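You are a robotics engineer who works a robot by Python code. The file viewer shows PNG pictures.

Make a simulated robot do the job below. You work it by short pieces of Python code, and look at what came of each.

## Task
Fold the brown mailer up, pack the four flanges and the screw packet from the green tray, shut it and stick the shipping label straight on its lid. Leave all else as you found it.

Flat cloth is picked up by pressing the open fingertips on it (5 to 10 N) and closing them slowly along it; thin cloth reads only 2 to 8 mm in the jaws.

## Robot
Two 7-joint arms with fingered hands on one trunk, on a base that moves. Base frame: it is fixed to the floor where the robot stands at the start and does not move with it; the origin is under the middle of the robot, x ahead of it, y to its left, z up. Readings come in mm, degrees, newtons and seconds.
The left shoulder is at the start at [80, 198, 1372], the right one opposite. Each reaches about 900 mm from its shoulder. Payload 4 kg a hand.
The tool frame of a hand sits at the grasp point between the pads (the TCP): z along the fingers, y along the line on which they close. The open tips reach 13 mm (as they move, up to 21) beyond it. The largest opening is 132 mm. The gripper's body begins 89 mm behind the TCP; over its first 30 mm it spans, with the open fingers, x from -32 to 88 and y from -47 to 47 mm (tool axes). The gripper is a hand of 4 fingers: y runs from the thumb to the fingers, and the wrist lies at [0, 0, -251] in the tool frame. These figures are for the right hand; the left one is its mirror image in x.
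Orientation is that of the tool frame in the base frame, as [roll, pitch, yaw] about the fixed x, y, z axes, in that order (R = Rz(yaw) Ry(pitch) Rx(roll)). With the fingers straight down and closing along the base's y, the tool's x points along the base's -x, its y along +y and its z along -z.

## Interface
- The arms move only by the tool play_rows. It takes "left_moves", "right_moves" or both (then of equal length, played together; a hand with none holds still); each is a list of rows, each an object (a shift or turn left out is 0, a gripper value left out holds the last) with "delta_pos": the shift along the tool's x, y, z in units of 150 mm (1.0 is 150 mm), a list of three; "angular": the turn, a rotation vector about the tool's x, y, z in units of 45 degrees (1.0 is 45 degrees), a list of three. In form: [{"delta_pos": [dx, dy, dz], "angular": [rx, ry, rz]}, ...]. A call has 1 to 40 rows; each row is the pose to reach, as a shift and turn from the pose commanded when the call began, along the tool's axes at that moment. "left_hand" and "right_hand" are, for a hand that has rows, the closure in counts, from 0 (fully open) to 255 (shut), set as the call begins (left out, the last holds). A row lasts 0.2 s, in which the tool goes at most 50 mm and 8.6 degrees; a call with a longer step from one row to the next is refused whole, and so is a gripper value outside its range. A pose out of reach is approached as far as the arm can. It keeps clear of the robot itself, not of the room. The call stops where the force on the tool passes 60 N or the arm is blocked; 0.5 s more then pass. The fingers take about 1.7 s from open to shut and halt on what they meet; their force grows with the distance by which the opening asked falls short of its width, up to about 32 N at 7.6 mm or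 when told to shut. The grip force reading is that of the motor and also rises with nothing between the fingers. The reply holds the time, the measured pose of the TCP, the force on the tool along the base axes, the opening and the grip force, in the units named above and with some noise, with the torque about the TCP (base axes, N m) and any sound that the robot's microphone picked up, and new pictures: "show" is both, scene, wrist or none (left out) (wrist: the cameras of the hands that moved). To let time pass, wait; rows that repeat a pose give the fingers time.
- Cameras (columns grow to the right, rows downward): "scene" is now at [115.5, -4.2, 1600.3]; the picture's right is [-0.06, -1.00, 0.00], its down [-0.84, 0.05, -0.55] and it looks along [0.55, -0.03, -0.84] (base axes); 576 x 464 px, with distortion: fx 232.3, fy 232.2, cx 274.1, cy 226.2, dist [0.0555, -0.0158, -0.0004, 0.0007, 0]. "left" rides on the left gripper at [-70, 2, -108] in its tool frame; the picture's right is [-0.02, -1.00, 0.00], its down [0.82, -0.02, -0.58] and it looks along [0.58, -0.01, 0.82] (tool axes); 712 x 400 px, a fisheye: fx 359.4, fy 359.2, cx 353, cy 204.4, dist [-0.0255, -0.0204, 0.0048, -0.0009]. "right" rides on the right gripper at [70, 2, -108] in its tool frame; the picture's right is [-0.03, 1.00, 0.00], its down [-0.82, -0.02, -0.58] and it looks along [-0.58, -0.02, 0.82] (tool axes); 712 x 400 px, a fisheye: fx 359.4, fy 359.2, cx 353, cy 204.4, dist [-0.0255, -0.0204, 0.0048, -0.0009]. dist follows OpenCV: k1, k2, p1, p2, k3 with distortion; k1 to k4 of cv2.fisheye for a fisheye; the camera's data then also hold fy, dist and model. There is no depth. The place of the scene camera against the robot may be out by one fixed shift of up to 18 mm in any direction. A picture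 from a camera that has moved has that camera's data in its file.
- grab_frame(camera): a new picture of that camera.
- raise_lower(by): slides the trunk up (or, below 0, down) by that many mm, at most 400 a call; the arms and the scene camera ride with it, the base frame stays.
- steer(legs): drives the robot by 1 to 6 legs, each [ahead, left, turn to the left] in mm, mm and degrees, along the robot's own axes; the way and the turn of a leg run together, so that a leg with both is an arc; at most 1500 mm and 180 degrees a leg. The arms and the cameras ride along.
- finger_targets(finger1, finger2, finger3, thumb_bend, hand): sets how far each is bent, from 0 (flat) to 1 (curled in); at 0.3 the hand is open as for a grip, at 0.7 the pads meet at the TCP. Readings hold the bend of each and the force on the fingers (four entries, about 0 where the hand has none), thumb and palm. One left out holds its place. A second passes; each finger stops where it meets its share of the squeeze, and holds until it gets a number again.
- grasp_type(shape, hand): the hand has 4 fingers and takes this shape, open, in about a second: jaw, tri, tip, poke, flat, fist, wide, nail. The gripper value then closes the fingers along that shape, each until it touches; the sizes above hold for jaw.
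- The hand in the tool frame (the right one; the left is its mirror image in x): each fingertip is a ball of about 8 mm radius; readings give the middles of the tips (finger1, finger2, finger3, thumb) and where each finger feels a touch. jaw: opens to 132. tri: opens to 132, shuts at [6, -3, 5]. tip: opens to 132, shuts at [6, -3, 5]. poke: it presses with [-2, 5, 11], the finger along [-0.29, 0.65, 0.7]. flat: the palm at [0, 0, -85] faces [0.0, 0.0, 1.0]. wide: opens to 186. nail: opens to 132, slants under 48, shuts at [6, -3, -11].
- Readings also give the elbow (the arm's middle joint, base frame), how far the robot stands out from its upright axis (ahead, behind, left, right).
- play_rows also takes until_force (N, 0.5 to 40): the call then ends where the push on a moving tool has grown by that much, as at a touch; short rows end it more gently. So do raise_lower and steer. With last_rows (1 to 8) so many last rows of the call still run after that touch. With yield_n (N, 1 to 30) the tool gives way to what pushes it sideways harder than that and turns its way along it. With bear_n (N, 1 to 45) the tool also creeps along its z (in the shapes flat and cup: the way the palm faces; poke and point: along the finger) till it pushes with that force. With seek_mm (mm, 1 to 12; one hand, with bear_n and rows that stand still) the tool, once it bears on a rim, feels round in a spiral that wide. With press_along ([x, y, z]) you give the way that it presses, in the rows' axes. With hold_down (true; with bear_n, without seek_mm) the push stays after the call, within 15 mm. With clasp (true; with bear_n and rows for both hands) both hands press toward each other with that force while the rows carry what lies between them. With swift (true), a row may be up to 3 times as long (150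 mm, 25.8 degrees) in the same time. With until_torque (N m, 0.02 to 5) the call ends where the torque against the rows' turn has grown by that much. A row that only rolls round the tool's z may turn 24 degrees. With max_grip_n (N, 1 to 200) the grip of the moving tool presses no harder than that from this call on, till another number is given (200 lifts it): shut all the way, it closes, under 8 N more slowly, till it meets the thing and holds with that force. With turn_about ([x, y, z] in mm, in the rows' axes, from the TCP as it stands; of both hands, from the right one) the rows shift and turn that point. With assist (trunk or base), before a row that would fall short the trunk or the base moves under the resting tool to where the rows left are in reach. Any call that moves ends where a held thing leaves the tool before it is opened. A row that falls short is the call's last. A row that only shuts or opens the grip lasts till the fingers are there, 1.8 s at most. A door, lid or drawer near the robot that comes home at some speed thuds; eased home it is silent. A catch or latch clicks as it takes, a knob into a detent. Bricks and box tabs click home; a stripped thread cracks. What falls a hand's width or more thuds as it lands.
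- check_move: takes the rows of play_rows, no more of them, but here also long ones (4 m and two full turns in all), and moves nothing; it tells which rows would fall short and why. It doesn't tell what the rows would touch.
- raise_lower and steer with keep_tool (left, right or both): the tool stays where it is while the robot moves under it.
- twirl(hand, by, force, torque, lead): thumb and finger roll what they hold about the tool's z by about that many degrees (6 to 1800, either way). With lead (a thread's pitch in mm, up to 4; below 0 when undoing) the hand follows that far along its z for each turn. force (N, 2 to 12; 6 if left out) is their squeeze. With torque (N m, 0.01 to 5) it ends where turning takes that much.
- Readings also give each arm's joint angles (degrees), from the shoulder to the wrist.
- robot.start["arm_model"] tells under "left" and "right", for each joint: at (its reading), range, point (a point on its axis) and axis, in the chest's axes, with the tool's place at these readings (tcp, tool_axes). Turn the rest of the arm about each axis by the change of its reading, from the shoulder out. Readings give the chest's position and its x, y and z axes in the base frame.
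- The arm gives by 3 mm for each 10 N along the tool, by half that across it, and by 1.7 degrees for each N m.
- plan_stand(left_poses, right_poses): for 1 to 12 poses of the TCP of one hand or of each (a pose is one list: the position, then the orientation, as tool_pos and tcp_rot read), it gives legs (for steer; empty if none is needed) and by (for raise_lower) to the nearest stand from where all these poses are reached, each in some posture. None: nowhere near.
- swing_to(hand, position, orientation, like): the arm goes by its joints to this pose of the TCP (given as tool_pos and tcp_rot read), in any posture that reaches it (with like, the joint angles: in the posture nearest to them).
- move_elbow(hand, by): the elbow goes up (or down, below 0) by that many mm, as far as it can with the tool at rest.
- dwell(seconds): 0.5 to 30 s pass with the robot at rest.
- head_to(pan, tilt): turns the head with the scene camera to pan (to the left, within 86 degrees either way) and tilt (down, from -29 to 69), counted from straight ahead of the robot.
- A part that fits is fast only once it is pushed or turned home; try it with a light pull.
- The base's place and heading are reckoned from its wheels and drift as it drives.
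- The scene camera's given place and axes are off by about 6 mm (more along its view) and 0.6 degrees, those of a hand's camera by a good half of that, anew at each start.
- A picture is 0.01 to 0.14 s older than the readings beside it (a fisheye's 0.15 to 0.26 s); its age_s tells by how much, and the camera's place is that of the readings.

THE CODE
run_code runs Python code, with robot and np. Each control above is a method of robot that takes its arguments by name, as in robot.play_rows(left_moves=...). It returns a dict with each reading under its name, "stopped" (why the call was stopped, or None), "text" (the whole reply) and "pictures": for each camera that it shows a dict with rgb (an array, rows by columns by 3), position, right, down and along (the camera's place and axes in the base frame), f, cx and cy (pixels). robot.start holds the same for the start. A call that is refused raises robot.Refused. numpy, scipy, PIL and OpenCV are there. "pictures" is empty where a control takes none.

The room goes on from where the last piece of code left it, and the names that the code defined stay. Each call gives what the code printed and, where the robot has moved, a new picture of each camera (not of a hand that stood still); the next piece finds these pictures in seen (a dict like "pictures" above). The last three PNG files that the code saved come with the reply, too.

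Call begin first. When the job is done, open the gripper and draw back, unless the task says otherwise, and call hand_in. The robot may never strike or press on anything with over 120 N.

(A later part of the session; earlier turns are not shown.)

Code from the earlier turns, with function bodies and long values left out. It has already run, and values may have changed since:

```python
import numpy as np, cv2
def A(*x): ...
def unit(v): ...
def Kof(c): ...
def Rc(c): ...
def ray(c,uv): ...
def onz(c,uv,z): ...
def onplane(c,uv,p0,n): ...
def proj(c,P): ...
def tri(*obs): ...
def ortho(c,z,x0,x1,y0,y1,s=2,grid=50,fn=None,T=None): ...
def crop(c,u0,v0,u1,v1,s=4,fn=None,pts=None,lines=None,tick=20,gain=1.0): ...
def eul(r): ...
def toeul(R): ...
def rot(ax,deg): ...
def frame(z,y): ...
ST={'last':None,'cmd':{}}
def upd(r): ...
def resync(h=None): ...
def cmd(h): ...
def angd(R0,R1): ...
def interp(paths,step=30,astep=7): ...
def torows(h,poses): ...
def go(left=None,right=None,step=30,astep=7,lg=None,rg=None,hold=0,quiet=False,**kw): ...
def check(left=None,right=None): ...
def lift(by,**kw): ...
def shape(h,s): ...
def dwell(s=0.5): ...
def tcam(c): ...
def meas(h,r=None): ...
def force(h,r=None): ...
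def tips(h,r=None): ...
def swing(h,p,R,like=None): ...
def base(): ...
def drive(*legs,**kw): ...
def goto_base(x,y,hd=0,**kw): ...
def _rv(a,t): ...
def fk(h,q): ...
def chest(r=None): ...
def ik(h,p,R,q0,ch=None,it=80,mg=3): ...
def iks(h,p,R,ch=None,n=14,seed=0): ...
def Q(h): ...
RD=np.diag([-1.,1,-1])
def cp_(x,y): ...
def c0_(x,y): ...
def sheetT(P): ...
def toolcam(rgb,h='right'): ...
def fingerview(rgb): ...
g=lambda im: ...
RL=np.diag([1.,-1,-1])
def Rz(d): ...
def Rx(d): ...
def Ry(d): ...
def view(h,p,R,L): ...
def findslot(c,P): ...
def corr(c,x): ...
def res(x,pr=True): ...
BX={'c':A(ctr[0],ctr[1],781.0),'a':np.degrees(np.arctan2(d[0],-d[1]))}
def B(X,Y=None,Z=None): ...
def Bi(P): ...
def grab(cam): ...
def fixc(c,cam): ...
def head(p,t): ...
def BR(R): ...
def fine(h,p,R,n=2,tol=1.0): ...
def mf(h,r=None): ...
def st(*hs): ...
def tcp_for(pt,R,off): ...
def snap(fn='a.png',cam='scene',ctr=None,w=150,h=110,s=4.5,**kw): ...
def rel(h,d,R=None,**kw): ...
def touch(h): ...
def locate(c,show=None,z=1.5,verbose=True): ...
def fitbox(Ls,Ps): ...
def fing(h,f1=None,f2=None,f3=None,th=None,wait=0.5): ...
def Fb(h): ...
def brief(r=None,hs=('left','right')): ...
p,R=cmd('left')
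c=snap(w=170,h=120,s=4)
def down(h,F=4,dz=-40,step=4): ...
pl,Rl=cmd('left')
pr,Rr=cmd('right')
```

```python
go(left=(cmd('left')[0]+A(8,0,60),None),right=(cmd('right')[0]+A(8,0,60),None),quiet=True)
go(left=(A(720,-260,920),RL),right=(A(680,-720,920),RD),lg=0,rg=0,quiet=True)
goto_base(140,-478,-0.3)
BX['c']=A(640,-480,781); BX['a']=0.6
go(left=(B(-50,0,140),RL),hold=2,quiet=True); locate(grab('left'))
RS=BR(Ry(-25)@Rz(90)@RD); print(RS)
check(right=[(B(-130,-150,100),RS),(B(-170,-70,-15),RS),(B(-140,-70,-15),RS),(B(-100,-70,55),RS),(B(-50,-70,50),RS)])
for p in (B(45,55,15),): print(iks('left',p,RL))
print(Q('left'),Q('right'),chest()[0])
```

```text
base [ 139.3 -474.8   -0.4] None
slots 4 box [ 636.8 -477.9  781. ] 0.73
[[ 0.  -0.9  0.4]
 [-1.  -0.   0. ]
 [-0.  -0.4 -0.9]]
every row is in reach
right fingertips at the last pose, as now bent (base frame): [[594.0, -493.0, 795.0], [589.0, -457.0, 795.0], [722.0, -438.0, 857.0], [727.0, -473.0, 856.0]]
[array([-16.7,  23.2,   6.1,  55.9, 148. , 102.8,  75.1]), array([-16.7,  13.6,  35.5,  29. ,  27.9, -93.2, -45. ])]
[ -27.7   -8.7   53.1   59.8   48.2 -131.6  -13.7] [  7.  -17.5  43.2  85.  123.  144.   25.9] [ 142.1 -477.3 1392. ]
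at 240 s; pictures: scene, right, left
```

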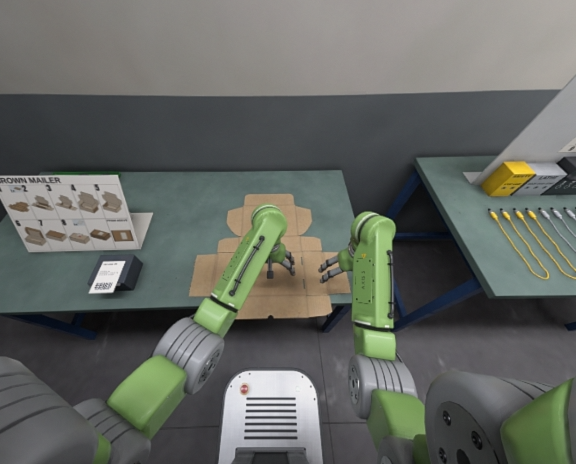

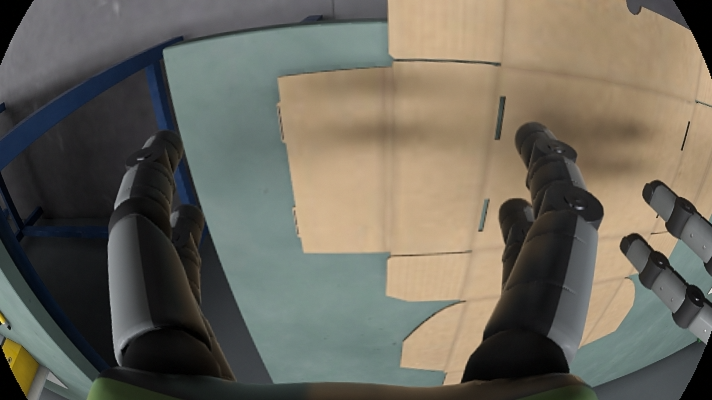

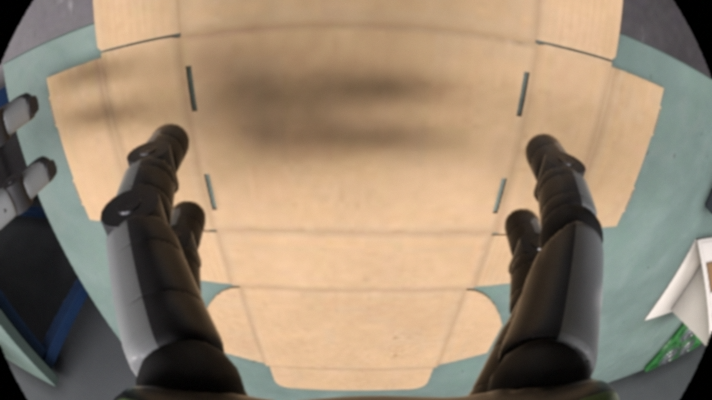

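```python
lib5=r'''
ANG=dict(f=0,b=0,lid=0,tuck=0,dL=0,dR=0,fL=0,fR=0,bL=0,bR=0,sL=0,sR=0,tL=0,tR=0,iL=0,iR=0)
ZH=1.0
def _h(M,p,ax,deg):
    T=np.eye(4); R=rot(ax,deg); T[:3,:3]=R; p=A(*p); T[:3,3]=p-R@p; return M@T
def panels(**kw):
    a=dict(ANG); a.update(kw); I=np.eye(4); o={}
    o['base']=(I,[(-88,-133.5),(88,-133.5),(88,133.5),(-88,133.5)])
    F=_h(I,(-88,0,ZH),[0,1,0],a['f']); o['f']=(F,[(-88,-131),(-165,-131),(-165,131),(-88,131)])
    Bk=_h(I,(88,0,ZH),[0,-1,0],a['b']); o['b']=(Bk,[(88,-131),(166,-131),(166,131),(88,131)])
    L=_h(Bk,(166,0,ZH),[0,-1,0],a['lid']); o['lid']=(L,[(166,-122.5),(338,-122.5),(338,122.5),(166,122.5)])
    o['tuck']=(_h(L,(338,0,ZH),[0,-1,0],a['tuck']),[(338,-117),(398,-117),(408,-112),(412,-102),(412,102),(408,112),(398,117),(338,117)])
    for n,s in (('L',1),('R',-1)):
        o['f'+n]=(_h(F,(0,131*s,ZH),[s,0,0],a['f'+n]),[(-91,131*s),(-91,214*s),(-148,214*s),(-160,190*s),(-163,131*s)])
        o['b'+n]=(_h(Bk,(0,131*s,ZH),[s,0,0],a['b'+n]),[(91,131*s),(91,214*s),(149,214*s),(160,190*s),(163,131*s)])
        o['d'+n]=(_h(L,(0,122.5*s,ZH),[s,0,0],a['d'+n]),[(169,122.5*s),(174,140*s),(190,158*s),(215,176*s),(243,190*s),(309,190*s),(332,122.5*s)])
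        S=_h(I,(0,133.5*s,ZH),[s,0,0],a['s'+n]); o['s'+n]=(S,[(-90,133.5*s),(-90,211*s),(90,211*s),(90,133.5*s)])
        T=_h(S,(0,211*s,ZH),[s,0,0],a['t'+n]); o['t'+n]=(T,[(-86,211*s),(-86,218*s),(86,218*s),(86,211*s)])
        o['i'+n]=(_h(T,(0,218*s,ZH),[s,0,0],a['i'+n]),[(-86,218*s),(-82,293*s),(82,293*s),(86,218*s)])
    return o
def ppt(name,X,Y,dz=0,**kw):
    M=panels(**kw)[name][0]; return (M@A(X,Y,ZH+dz,1))[:3]
def wire(only=None,**kw):
    out=[]
    for n,(M,pts) in panels(**kw).items():
        if only and n not in only: continue
        P=np.array([(M@A(x,y,ZH,1))[:3] for x,y in pts+pts[:1]]); out.append(B(P))
    return out
def fitang(c,name,key,XY,uv,lo=-40,hi=200,**kw):
    """angle 'key' such that flat point XY of panel name projects nearest uv"""
    best=min((np.linalg.norm(proj(c,B(ppt(name,*XY,**{**kw,key:t})))-uv),t) for t in np.arange(lo,hi,0.5)); return best[1],round(best[0],1)
def hold(h,p,R,F=12,g=None):
    go(**{h:(p+A(0,0,18),R)},**({h[0]+'g':g} if g is not None else {}),hold=2,quiet=True)
    go(**{h:(p-A(0,0,12),R)},until_force=4,step=4,quiet=True)
    go(**{h:(None,None)},hold=5,bear_n=F,hold_down=True)
'''
open('lib5.py','w').write(lib5); exec(lib5)
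cr=fixc(seen['right'],'right'); print('edge',Bi(onz(cr,[(200,40),(380,20)],780)),'wall edge',Bi(onz(fixc(seen['left'],'left'),[(176,33),(540,41)],782)))
hold('left',B(50,60,15),BR(RL),12,g=130)
go(right=(B(-150,-130,110),RS),quiet=True)
fing('right',0.77,0.77,0.05,0.05); fing('right',0.77,0.77,0.05,0.05)
off=np.mean(ST['last']['right_fingertips'][:2],0); off[0]=0; print(off)
go(right=[(tcp_for(B(-205,-70,40),RS,off),RS),(tcp_for(B(-205,-70,-18),RS,off),RS)],hold=2); st('right')
snap(lines=wire())
```

```text
edge [[-119.2 -351.2   -1. ]
 [-120.3 -221.1   -1. ]] wall edge [[ -92.9 -133.9    1. ]
 [ -92.   134.9    1. ]]
  TEXT: stopped in row 6 (left hand): the force on the tool changed by as much as was asked
  L p [ 687.  -419.2  797.5] box [50.9 58.1 16.5] F [-0.3  0.6  2.5] w 65.0 ff [0.1, 0.8, 1.1, 0.1, 0.0, 0.0]
  L p [ 687.8 -419.   798. ] box [51.8 58.3 17. ] F [-3.4  1.6 10.9] w 65.0 ff [3.2, 3.7, 4.7, 0.0, 0.1, 0.0]
  tips [[18.2, -1.7, -2.3], [-18.1, -3.2, -2.5], [-17.9, -98.7, -9.2], [17.1, -97.8, -9.1]] [0.76, 0.76, 0.05, 0.3]
  tips [[18.1, -3.8, -4.0], [-17.5, -3.7, -3.9], [-17.9, -98.7, -9.2], [17.9, -99.1, -9.4]] [0.77, 0.77, 0.05, 0.21]
[ 0.  -3.8 -4. ]
  R p [ 433.  -550.2  757.7] box [-204.7  -69.7  -23.3] F [-0.2  0.3 -0.8] w 80.0 ff [0.1, 0.0, 0.0, 0.1, 0.1, 0.0]
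  R box [-204.7  -69.7  -23.3] F [-0.2  0.3 -0.8] w 80.0 ff [0.1, 0.0, 0.0, 0.1, 0.1, 0.0] tips [[-203, -88, -18], [-203, -52, -18], [-119, -52, 27], [-119, -88, 28]]
at 255 s; pictures: scene, right, left, a.png
```

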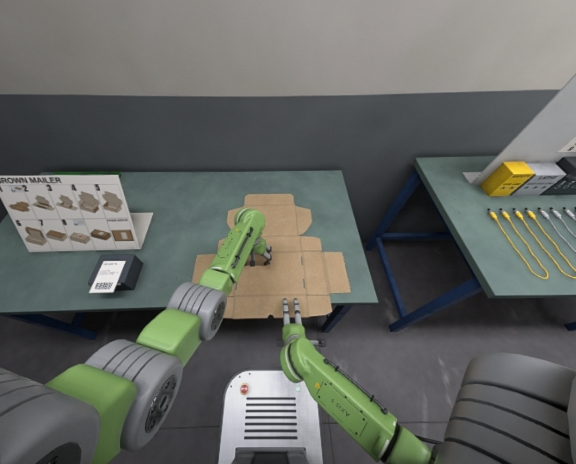

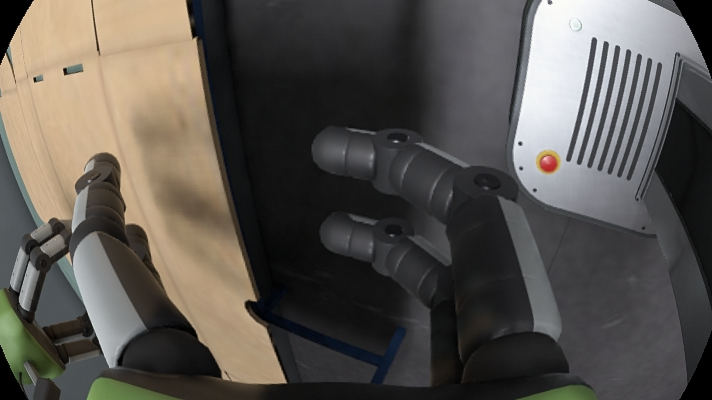

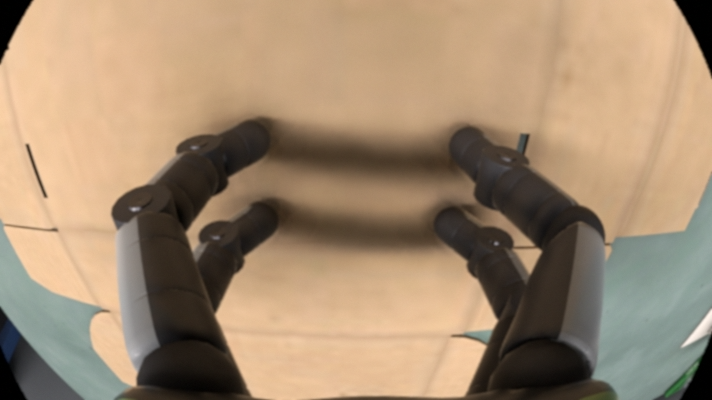

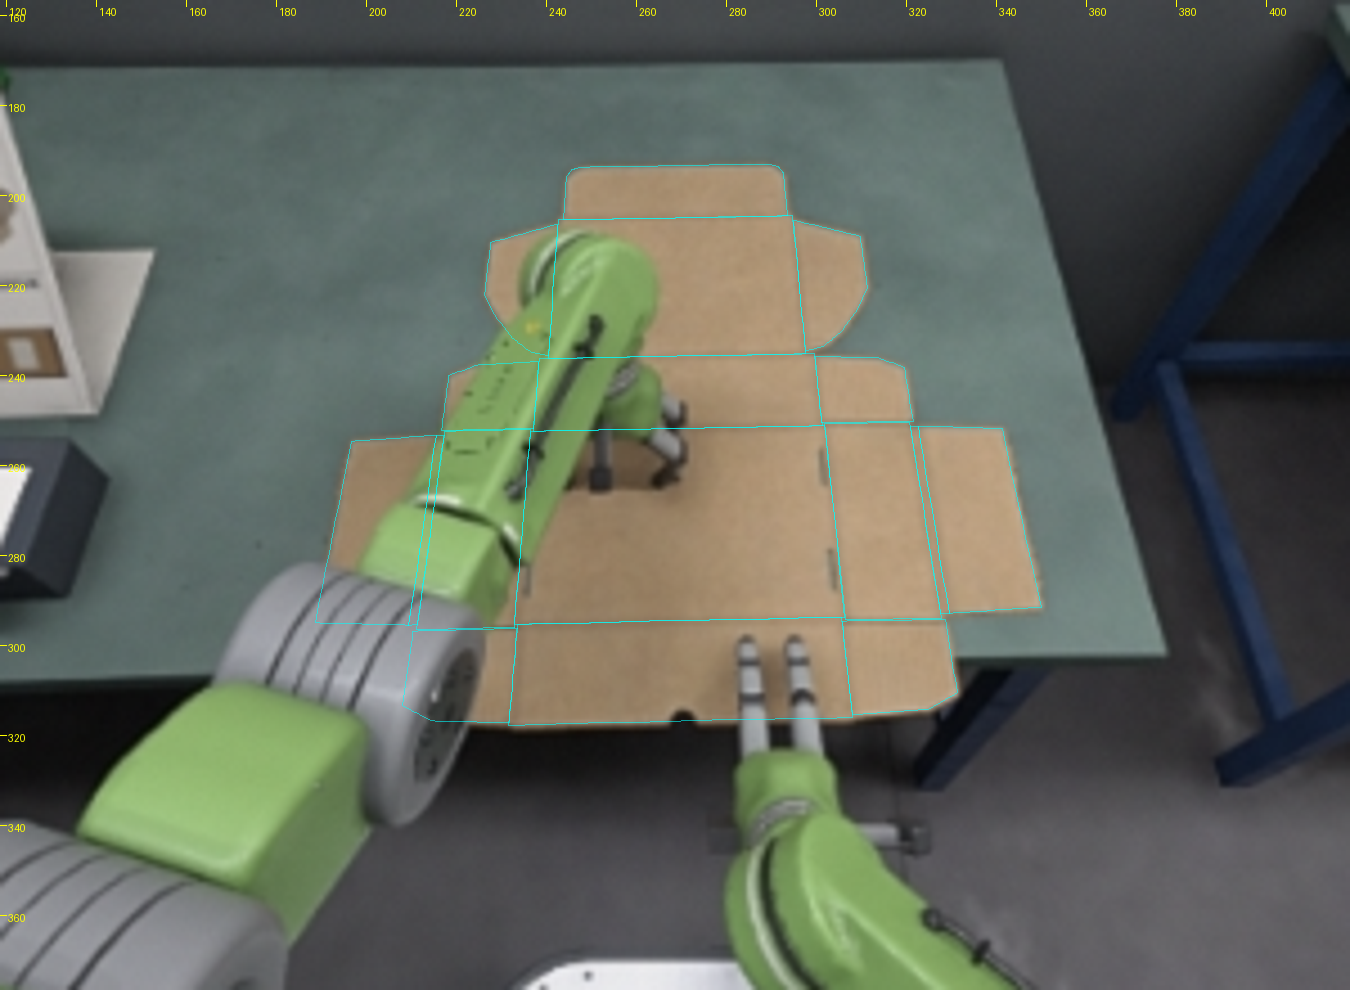

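```python
def fw(th,r=58,Y=-70): return tcp_for(B(ppt('f',-88-r,Y,dz=-9.5,f=th)),RS,off)
go(right=(tcp_for(B(-146,-70,-18),RS,off),RS),step=15,quiet=True)
for a,b in ((0,15),(15,30),(30,50),(50,70),(70,90)):
    go(right=[(fw(t),RS) for t in np.linspace(a,b,4)],step=10,hold=4,quiet=True); print(b,Fb('right'),ST['last']['right_finger forces'],Bi(tips('right')[:2].mean(0)),touch('right'))
c90=grab('right')
go(right=[(fw(t),RS) for t in (75,60,45,30)],step=10,hold=4,quiet=True); print(Fb('right'),ST['last']['right_finger forces'])
c=grab('right'); crop(c,0,0,712,400,s=1.8,fn='b.png',lines=wire(['f','fL','base'],f=60))
snap(lines=wire(['f','fL','fR'],f=60))
```

```text
15 [-0.2 -0.6 -3.7] [1.4, 2.2, 0.0, 0.0, 0.1, 0.0] [-142.2  -68.4    5.9] [[19.1, -7.8, -10.5], [-17.1, -7.9, -10.1], None, None]
30 [-2.1 -1.6 -3.9] [1.7, 2.2, 0.0, 0.0, 0.1, 0.0] [-139.9  -68.5   22.5] [[18.2, -8.6, -10.2], [-18.4, -8.6, -9.8], None, None]
50 [-4.8 -1.5 -4.2] [2.3, 2.9, 0.1, 0.0, 0.1, 0.0] [-131.   -69.7   39.4] [[18.3, -7.6, -7.4], [-17.8, -7.2, -9.3], None, None]
70 [-7.4 -2.  -3.8] [3.8, 4.0, 0.0, 0.0, 0.0, 0.1] [-111.8  -70.4   55.7] [[17.7, -14.9, -10.3], [-18.7, -15.0, -8.3], None, None]
90 [-10.1  -2.4  -3.9] [4.1, 4.7, 0.0, 0.0, 0.1, 0.0] [-93.2 -70.7  62.7] [[17.6, -16.2, -10.0], [-18.6, -14.6, -7.8], None, None]
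  TEXT: stopped in row 7 (right hand): the held thing left the tool
  R p [ 507.8 -547.7  817.4] box [-129.9  -68.1   36.4] F [-2.5 -0.5 -2.2] w 79.8 ff [1.8, 1.2, 0.1, 0.0, 0.1, 0.1]
[-2.5 -0.4 -2.2] [1.8, 1.2, 0.1, 0.0, 0.1, 0.1]
at 268 s; pictures: scene, right, left, b.png, a.png
```

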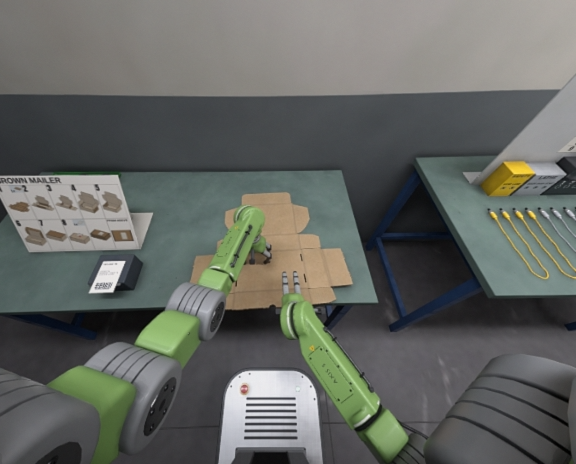

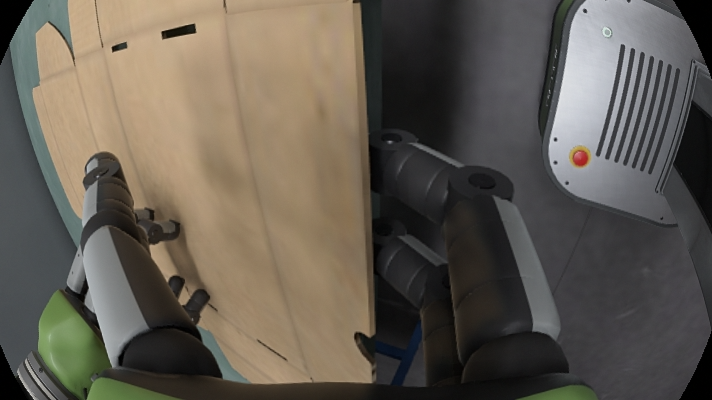

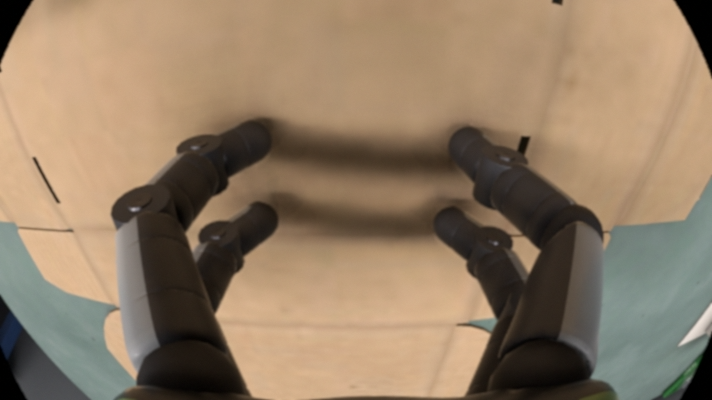

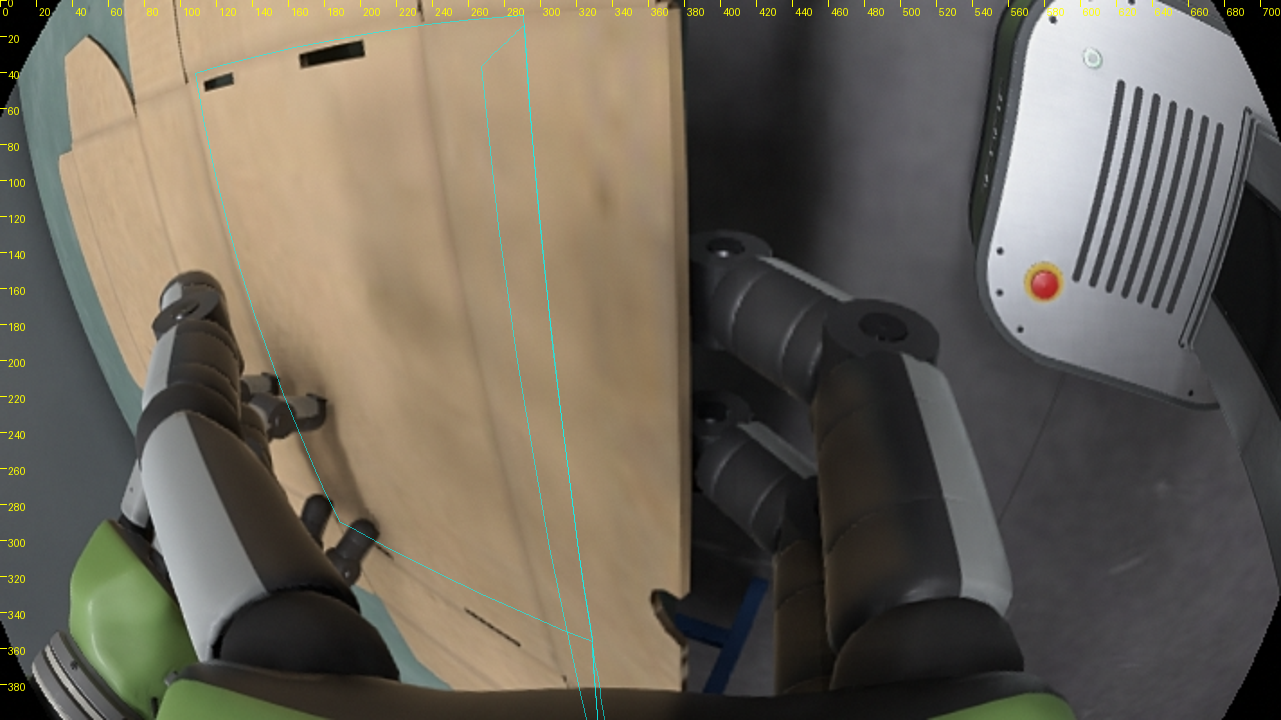

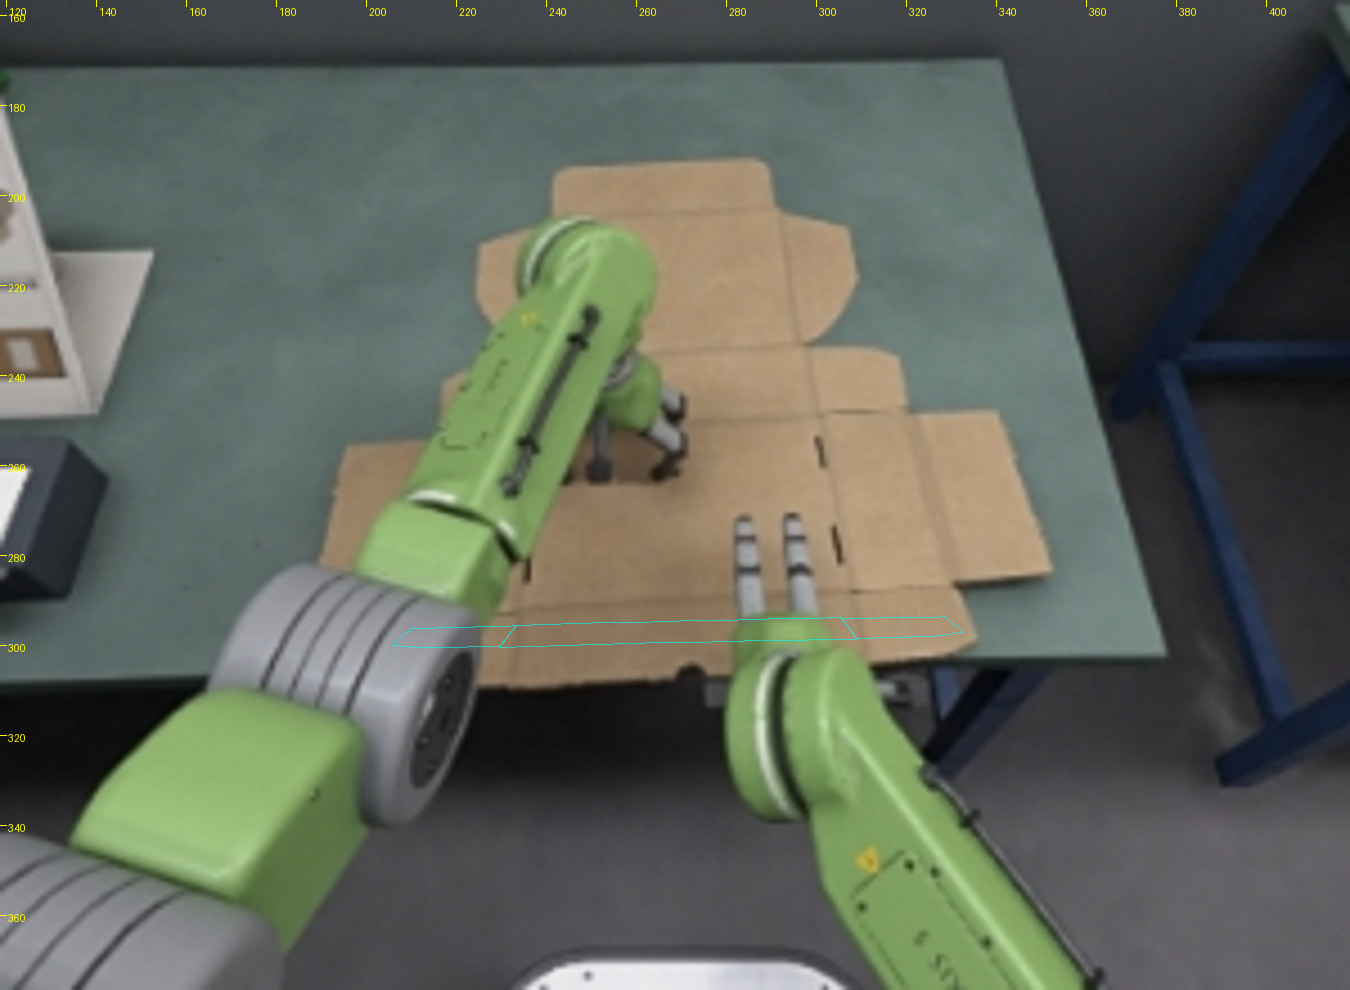

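```python
resync()
go(right=[(tcp_for(B(-146,-70,10),RS,off),RS),(tcp_for(B(-160,-70,-15),RS,off),RS)],step=10,hold=2); st()
c=grab('right'); crop(c,0,0,712,400,s=1.8,fn='b.png',lines=wire(['f','fL','base'],f=0))
crop(c90,0,0,712,400,s=1.8,fn='c.png',lines=wire(['f','fL','base'],f=90))
```

```text
TEXT: stopped in row 5 (right hand): the held thing left the tool
  R p [ 494.1 -550.2  794.2] box [-143.6  -70.4   13.2] F [ 1.2  0.5 -1.6] w 82.4 ff [0.7, 1.0, 0.1, 0.0, 0.0, 0.1]
  L box [50.8 58.4 19.1] F [-0.4 -0.   6.2] w 64.0 ff [6.1, 0.2, 0.0, 0.0, 0.2, 0.0] tips [[32, 19, 13], [69, 17, 15], [68, 97, 14], [33, 98, 13]]
  R box [-143.6  -70.4   13.2] F [ 1.2  0.4 -1.6] w 82.4 ff [0.7, 1.0, 0.1, 0.0, 0.0, 0.1] tips [[-144, -88, 18], [-141, -53, 18], [-58, -53, 63], [-58, -89, 65]]
at 269 s; pictures: scene, right, left, b.png, c.png
```

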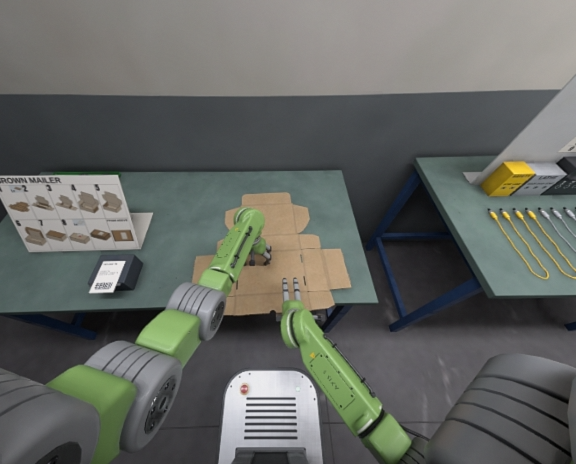

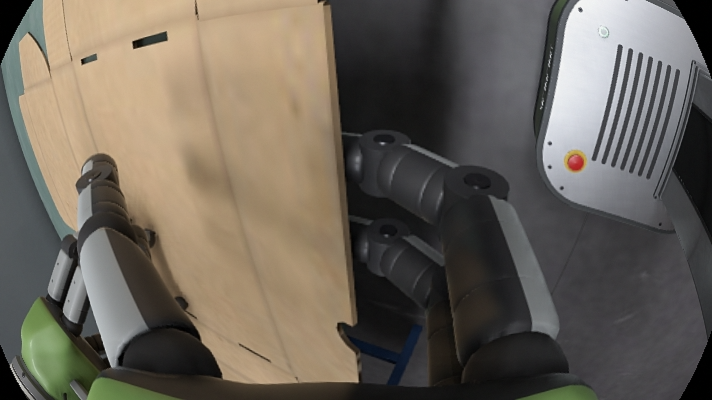

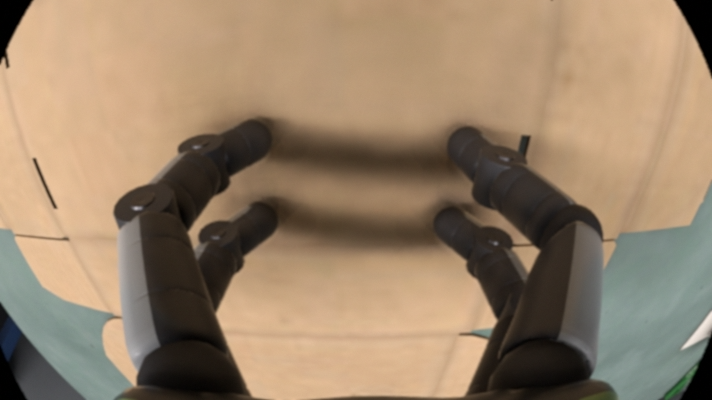

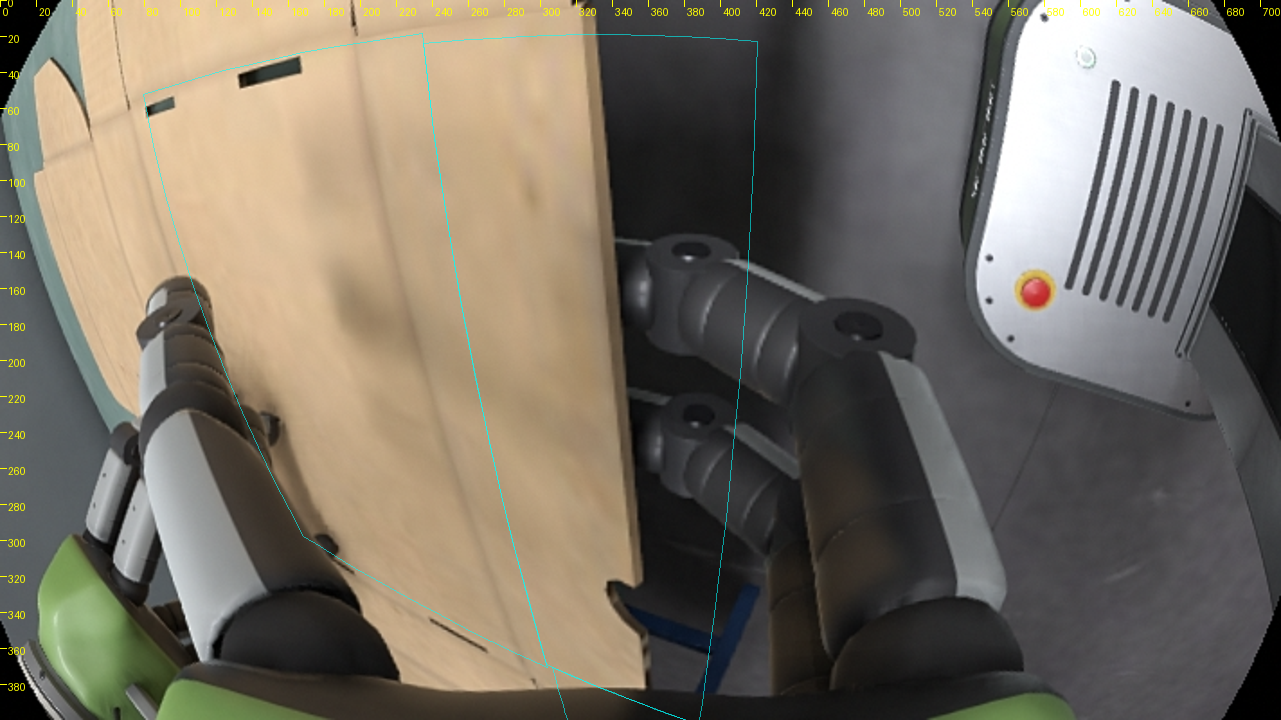

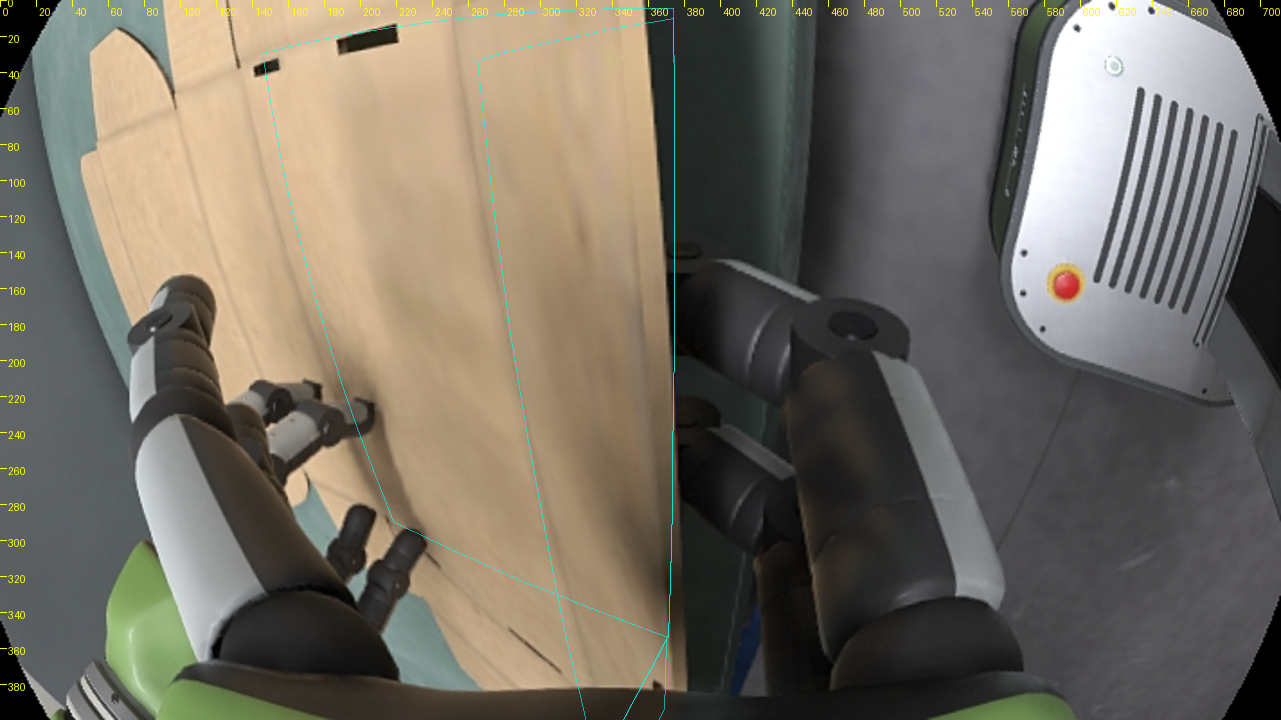

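```python
lib6=r'''
def go(left=None,right=None,step=30,astep=7,lg=None,rg=None,hold=0,quiet=False,resume=True,**kw):
    paths={}
    for h,v in (('left',left),('right',right)):
        if v is not None: paths[h]=v if isinstance(v,list) else [v]
    if lg is not None and 'left' not in paths: paths['left']=[(None,None)]*(len(paths['right']) if paths else 1)
    if rg is not None and 'right' not in paths: paths['right']=[(None,None)]*(len(paths['left']) if paths else 1)
    d=interp(paths,step,astep); hs=list(d)
    for h in hs: d[h]+= [d[h][-1]]*hold
    n=len(d[hs[0]]); s=0; tries=0; ST['ok']=True
    while s<n:
        sz=min(40,n-s); a=dict(kw)
        for h in hs: a[h+'_moves']=torows(h,d[h][s:s+sz])
        if lg is not None: a['left_hand']=int(lg)
        if rg is not None: a['right_hand']=int(rg)
        r=upd(robot.play_rows(**a))
        if r['stopped']:
            for h in hs: resync(h)
            if resume and 'held thing left' in r['stopped'] and tries<6:
                tries+=1; k=int(r['stopped'].split('row ')[1].split()[0].strip(':,')); s2=s+k-1
                while s2>s and any(np.linalg.norm(d[h][s2][0]-cmd(h)[0])>48 or angd(d[h][s2][1],cmd(h)[1])>8.4 for h in hs): s2-=1
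                s=s2; continue
            ST['ok']=False; break
        if 'bear_n' in kw or 'yield_n' in kw:
            for h in hs: resync(h)
        else:
            for h in hs:
                ST['cmd'][h]=d[h][s+sz-1]
                e=np.linalg.norm(meas(h)[0]-cmd(h)[0]); ea=angd(meas(h)[1],cmd(h)[1]); F=np.linalg.norm(r[h+'_ft_force'])
                if e>7+0.35*F or ea>3+0.3*F or 'out of reach' in r['text']:
                    print('  !! off',h,round(e,1),round(ea,1)); resync(h)
                    if e>14 or 'out of reach' in r['text']: ST['ok']=False
            if not ST['ok']: brief(r,hs); raise RuntimeError('fell short')
        s+=sz
    if not quiet or (r['stopped'] and 'as much as was asked' not in r['stopped']): brief(r,hs)
    return r
def free(h,d=(0,0,20)):
    resync(h); rel(h,d,quiet=True); resync(h)
'''
open('lib6.py','w').write(lib6); exec(lib6)
go(right=[(tcp_for(B(-160,-70,-15),RS,off),RS),(tcp_for(B(-200,-70,-15),RS,off),RS),(tcp_for(B(-210,-100,60),RS,off),RS)],step=10,hold=2)
free('left'); go(left=(B(-70,0,150),BR(RL)),lg=0,hold=4); c=grab('left'); locate(c)
c=grab('right'); crop(c,0,0,712,400,s=1.8,fn='b.png',lines=wire(['f','fL','base'],f=15))
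```

```text
R p [ 425.3 -579.9  837.8] box [-212.7  -99.3   56.8] F [-0.8  0.4  0.1] w 80.7 ff [0.0, 0.0, 0.0, 0.0, 0.0, 0.1]
  L p [ 565.  -479.8  932.8] box [-71.8  -0.9 151.8] F [-0.2 -0.   0. ] w 132.3 ff [0.0, 0.0, 0.1, 0.0, 0.0, 0.0]
slots 4 box [ 644.8 -479.6  781. ] 3.28
at 277 s; pictures: scene, right, left, b.png
```

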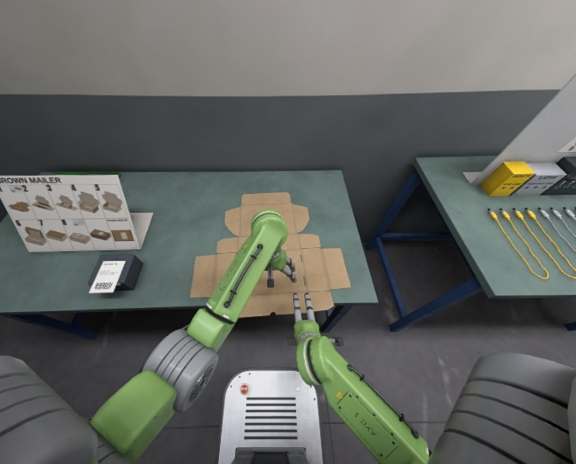

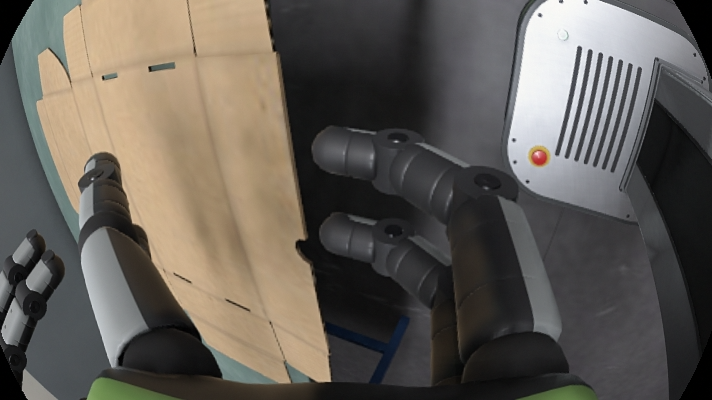

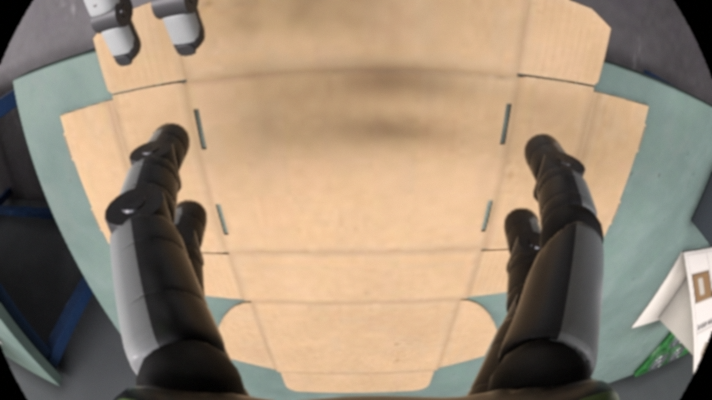

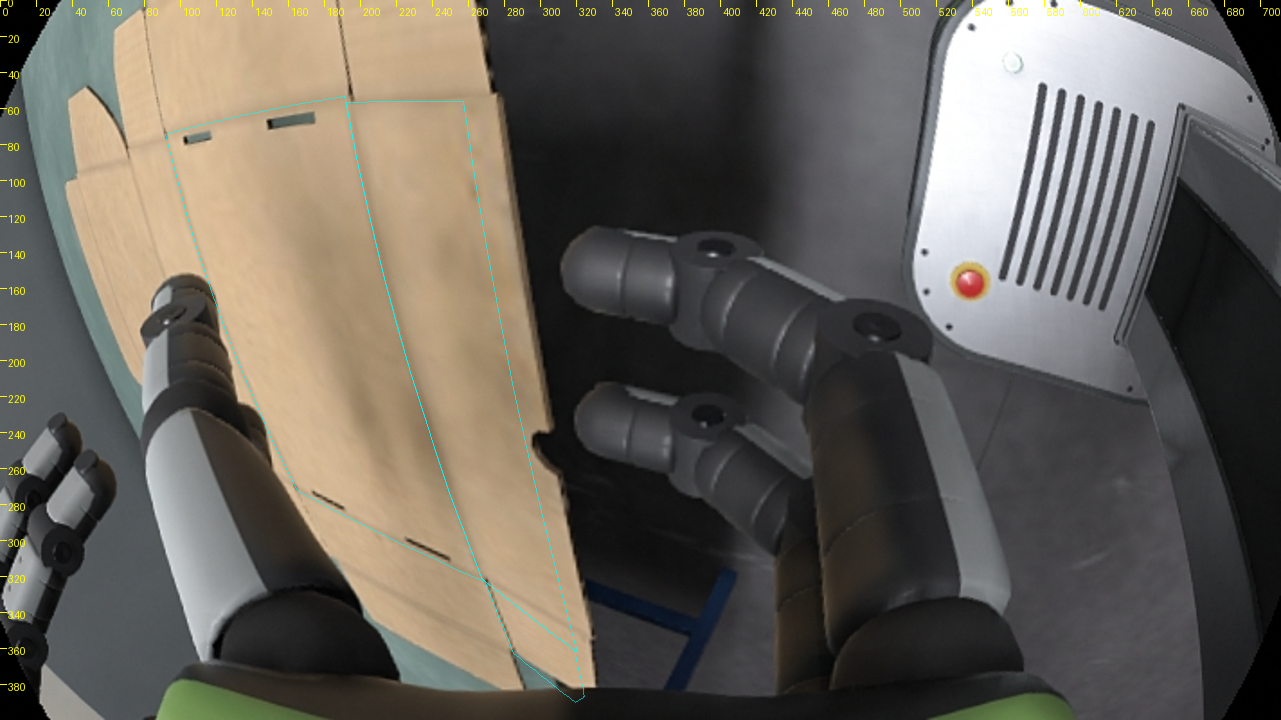

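```python
hold('left',B(-18,52,15),BR(RL),22,g=110)
RS=BR(Ry(-25)@Rz(90)@RD)
def fw(th,r=60,Y=-50): return tcp_for(B(ppt('f',-88-r,Y,dz=-9.5,f=th)),RS,off)
go(right=[(tcp_for(B(-205,-50,30),RS,off),RS),(tcp_for(B(-205,-50,-16),RS,off),RS),(tcp_for(B(-149,-50,-16),RS,off),RS)],step=15,quiet=True)
for a,b in ((0,10),(10,20),(20,30),(30,45),(45,60),(60,75),(75,90)):
    go(right=[(fw(t),RS) for t in np.linspace(a,b,3)],step=10,hold=4,quiet=True); print(b,Fb('right'),ST['last']['right_finger forces'][:2],Bi(tips('right')[:2].mean(0)),'L',Fb('left'),Bi(meas('left')[0]))
    if np.linalg.norm(Fb('right'))>14: break
c90=grab('right'); crop(c90,0,0,712,400,s=1.8,fn='b.png',lines=wire(['f','fL','base'],f=b))
snap(lines=wire(['f','fL','fR','base'],f=b))
```

```text
L p [ 624.1 -429.3  796.8] box [-17.8  51.4  15.8] F [-4.1  1.6 18.8] w 75.2 ff [5.4, 5.8, 12.2, 0.1, 0.0, 0.0]
10 [-0.5  0.3 -2. ] [1.4, 0.9] [-149.8  -48.3    6.3] L [-5.3  2.9 22.5] [-17.6  51.6  16. ]
20 [-0.  -0.2 -3.7] [2.1, 2.2] [-148.5  -48.8   14.2] L [-5.5  2.7 22.6] [-17.4  51.5  16. ]
30 [-0.9 -0.3 -4.7] [2.3, 2.8] [-147.2  -49.1   24. ] L [-4.3  2.1 22.1] [-16.7  51.6  14.6]
45 [-1.8 -0.4 -5.2] [2.3, 2.9] [-137.1  -48.3   41.6] L [-3.6  2.  21.8] [-16.2  51.5  14.3]
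60 [-2.6 -0.1 -4.5] [1.9, 2.3] [-126.9  -50.2   55. ] L [-2.6  1.5 21.1] [-15.8  50.9  15.5]
75 [-3.3 -0.2 -3.3] [1.6, 1.9] [-113.5  -50.3   64.9] L [-2.   1.  20.7] [-16.2  50.9  15.5]
90 [-3.7 -0.3 -1.7] [1.7, 2.0] [-96.8 -50.3  70.3] L [-1.7  0.4 22.4] [-15.8  51.   16.5]
at 298 s; pictures: scene, right, left, b.png, a.png
```

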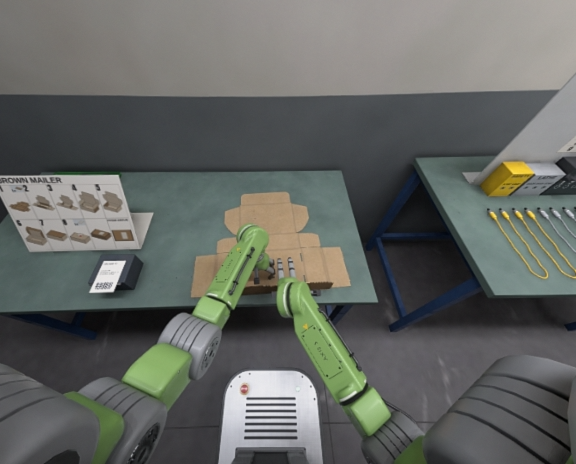

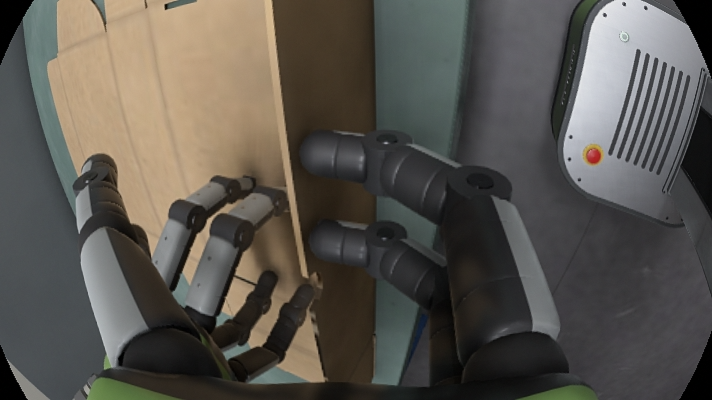

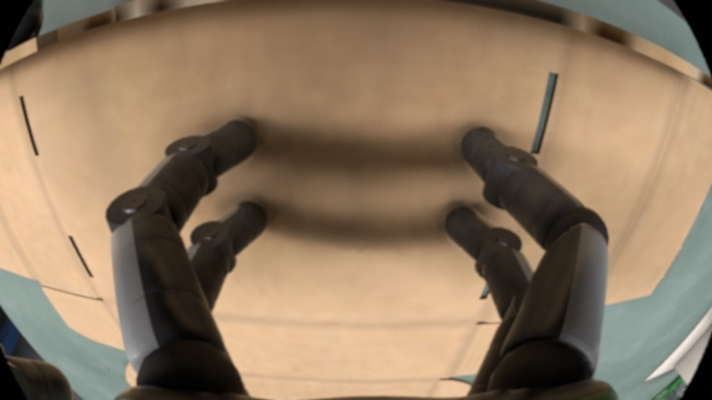

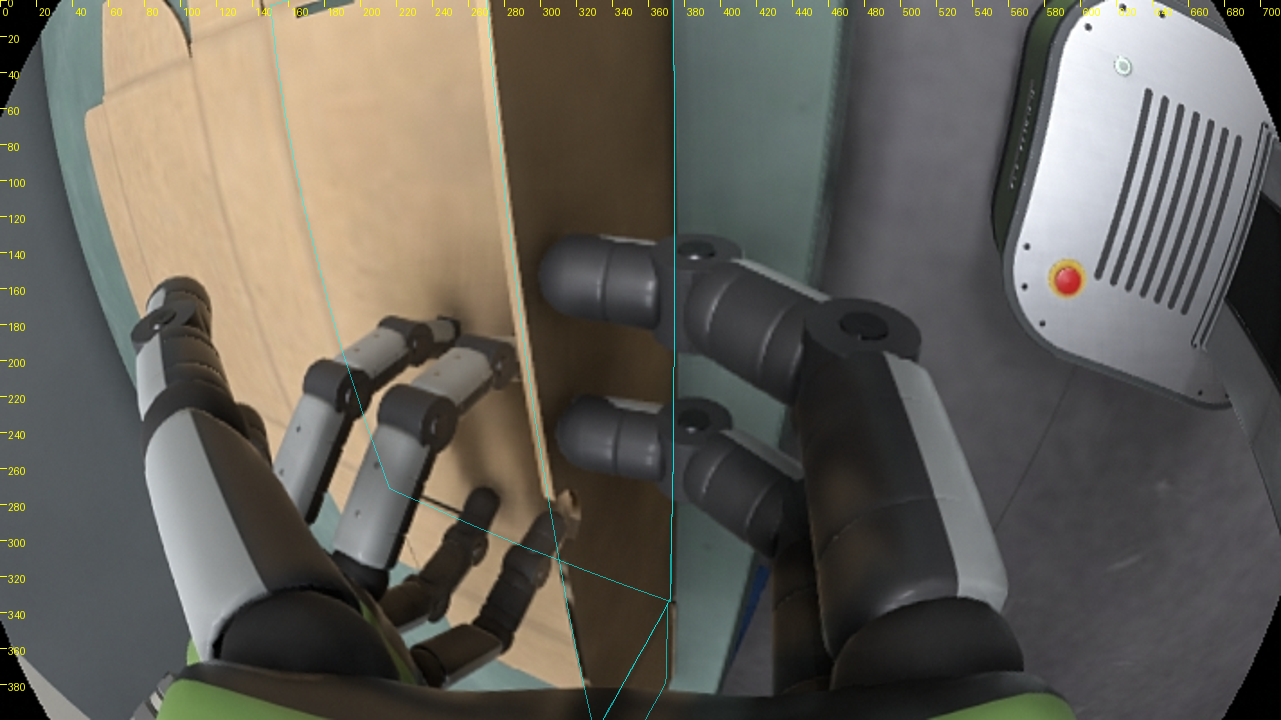

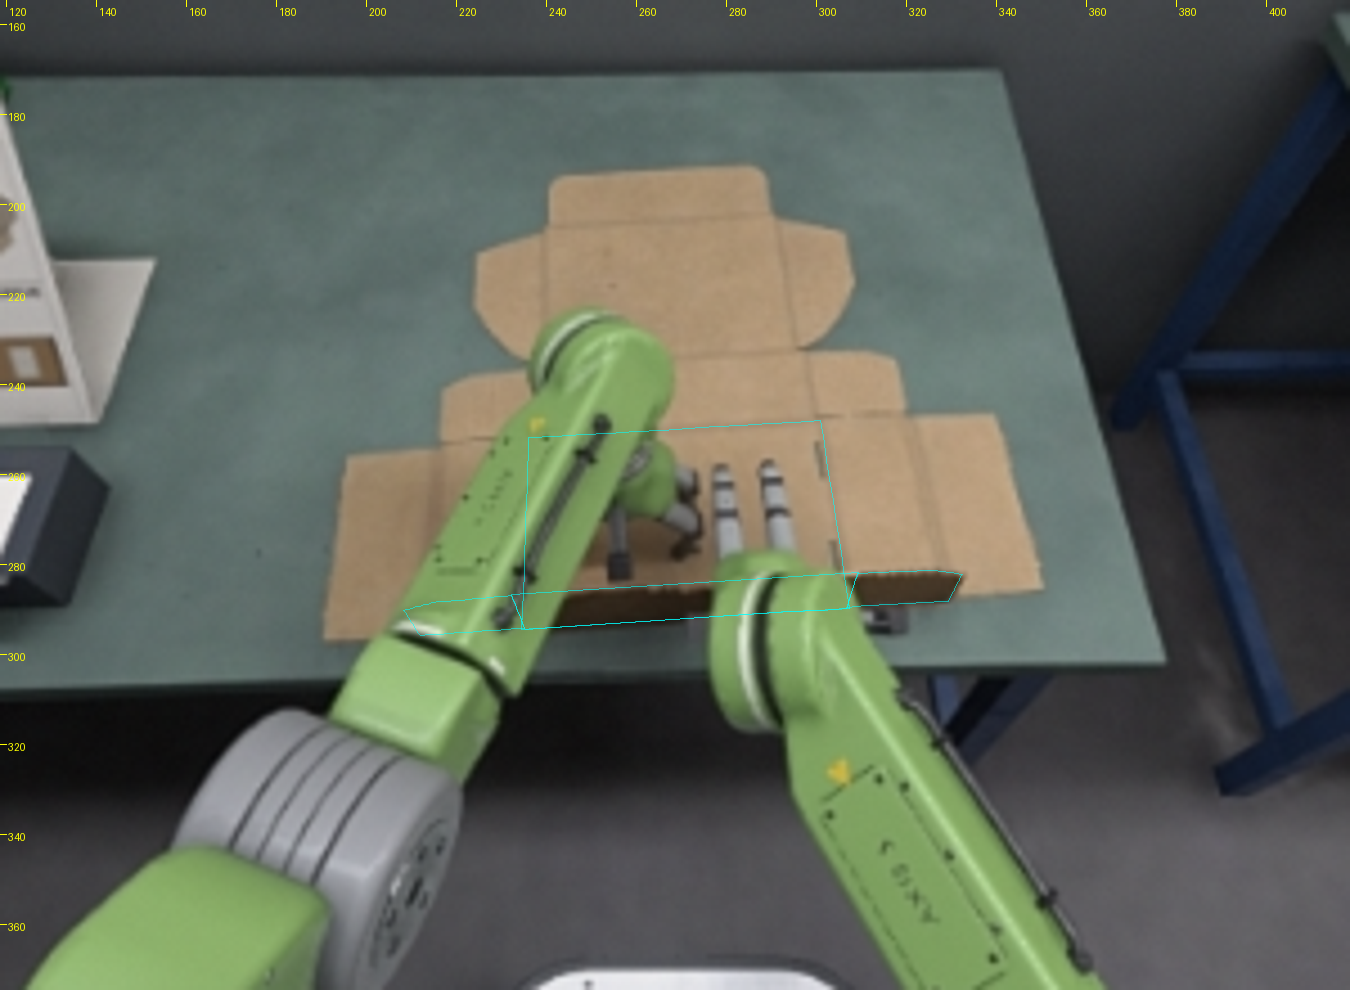

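```python
for t in (80,70,60,50,40,30):
    go(right=(fw(t),RS),step=10,hold=3,quiet=True); print(t,Fb('right'),ST['last']['right_finger forces'][:2],Bi(tips('right')[:2].mean(0)))
    if sum(ST['last']['right_finger forces'][:2])<0.3: break
rel('right',(-25,0,-5),quiet=True,hold=2)
c=grab('right'); crop(c,0,0,712,400,s=1.8,fn='b.png',lines=wire(['f'],f=40)+wire(['f'],f=50)+wire(['f'],f=60))
dwell(15)
c=grab('right'); crop(c,0,0,712,400,s=1.8,fn='c.png',lines=wire(['f'],f=40)+wire(['f'],f=50)+wire(['f'],f=60))
```

```text
80 [-2.7 -0.1  1.4] [0.0, 2.9] [-109.2  -50.    55.4]
70 [-1.9  0.1  0.5] [0.0, 1.7] [-115.9  -50.6   56. ]
60 [-0.7  0.2 -0.1] [0.0, 0.5] [-124.   -49.3   49.8]
50 [-0.4 -0.3  0. ] [0.0, 0.0] [-131.3  -50.4   41.4]
at 320 s; pictures: scene, right, b.png, c.png
```

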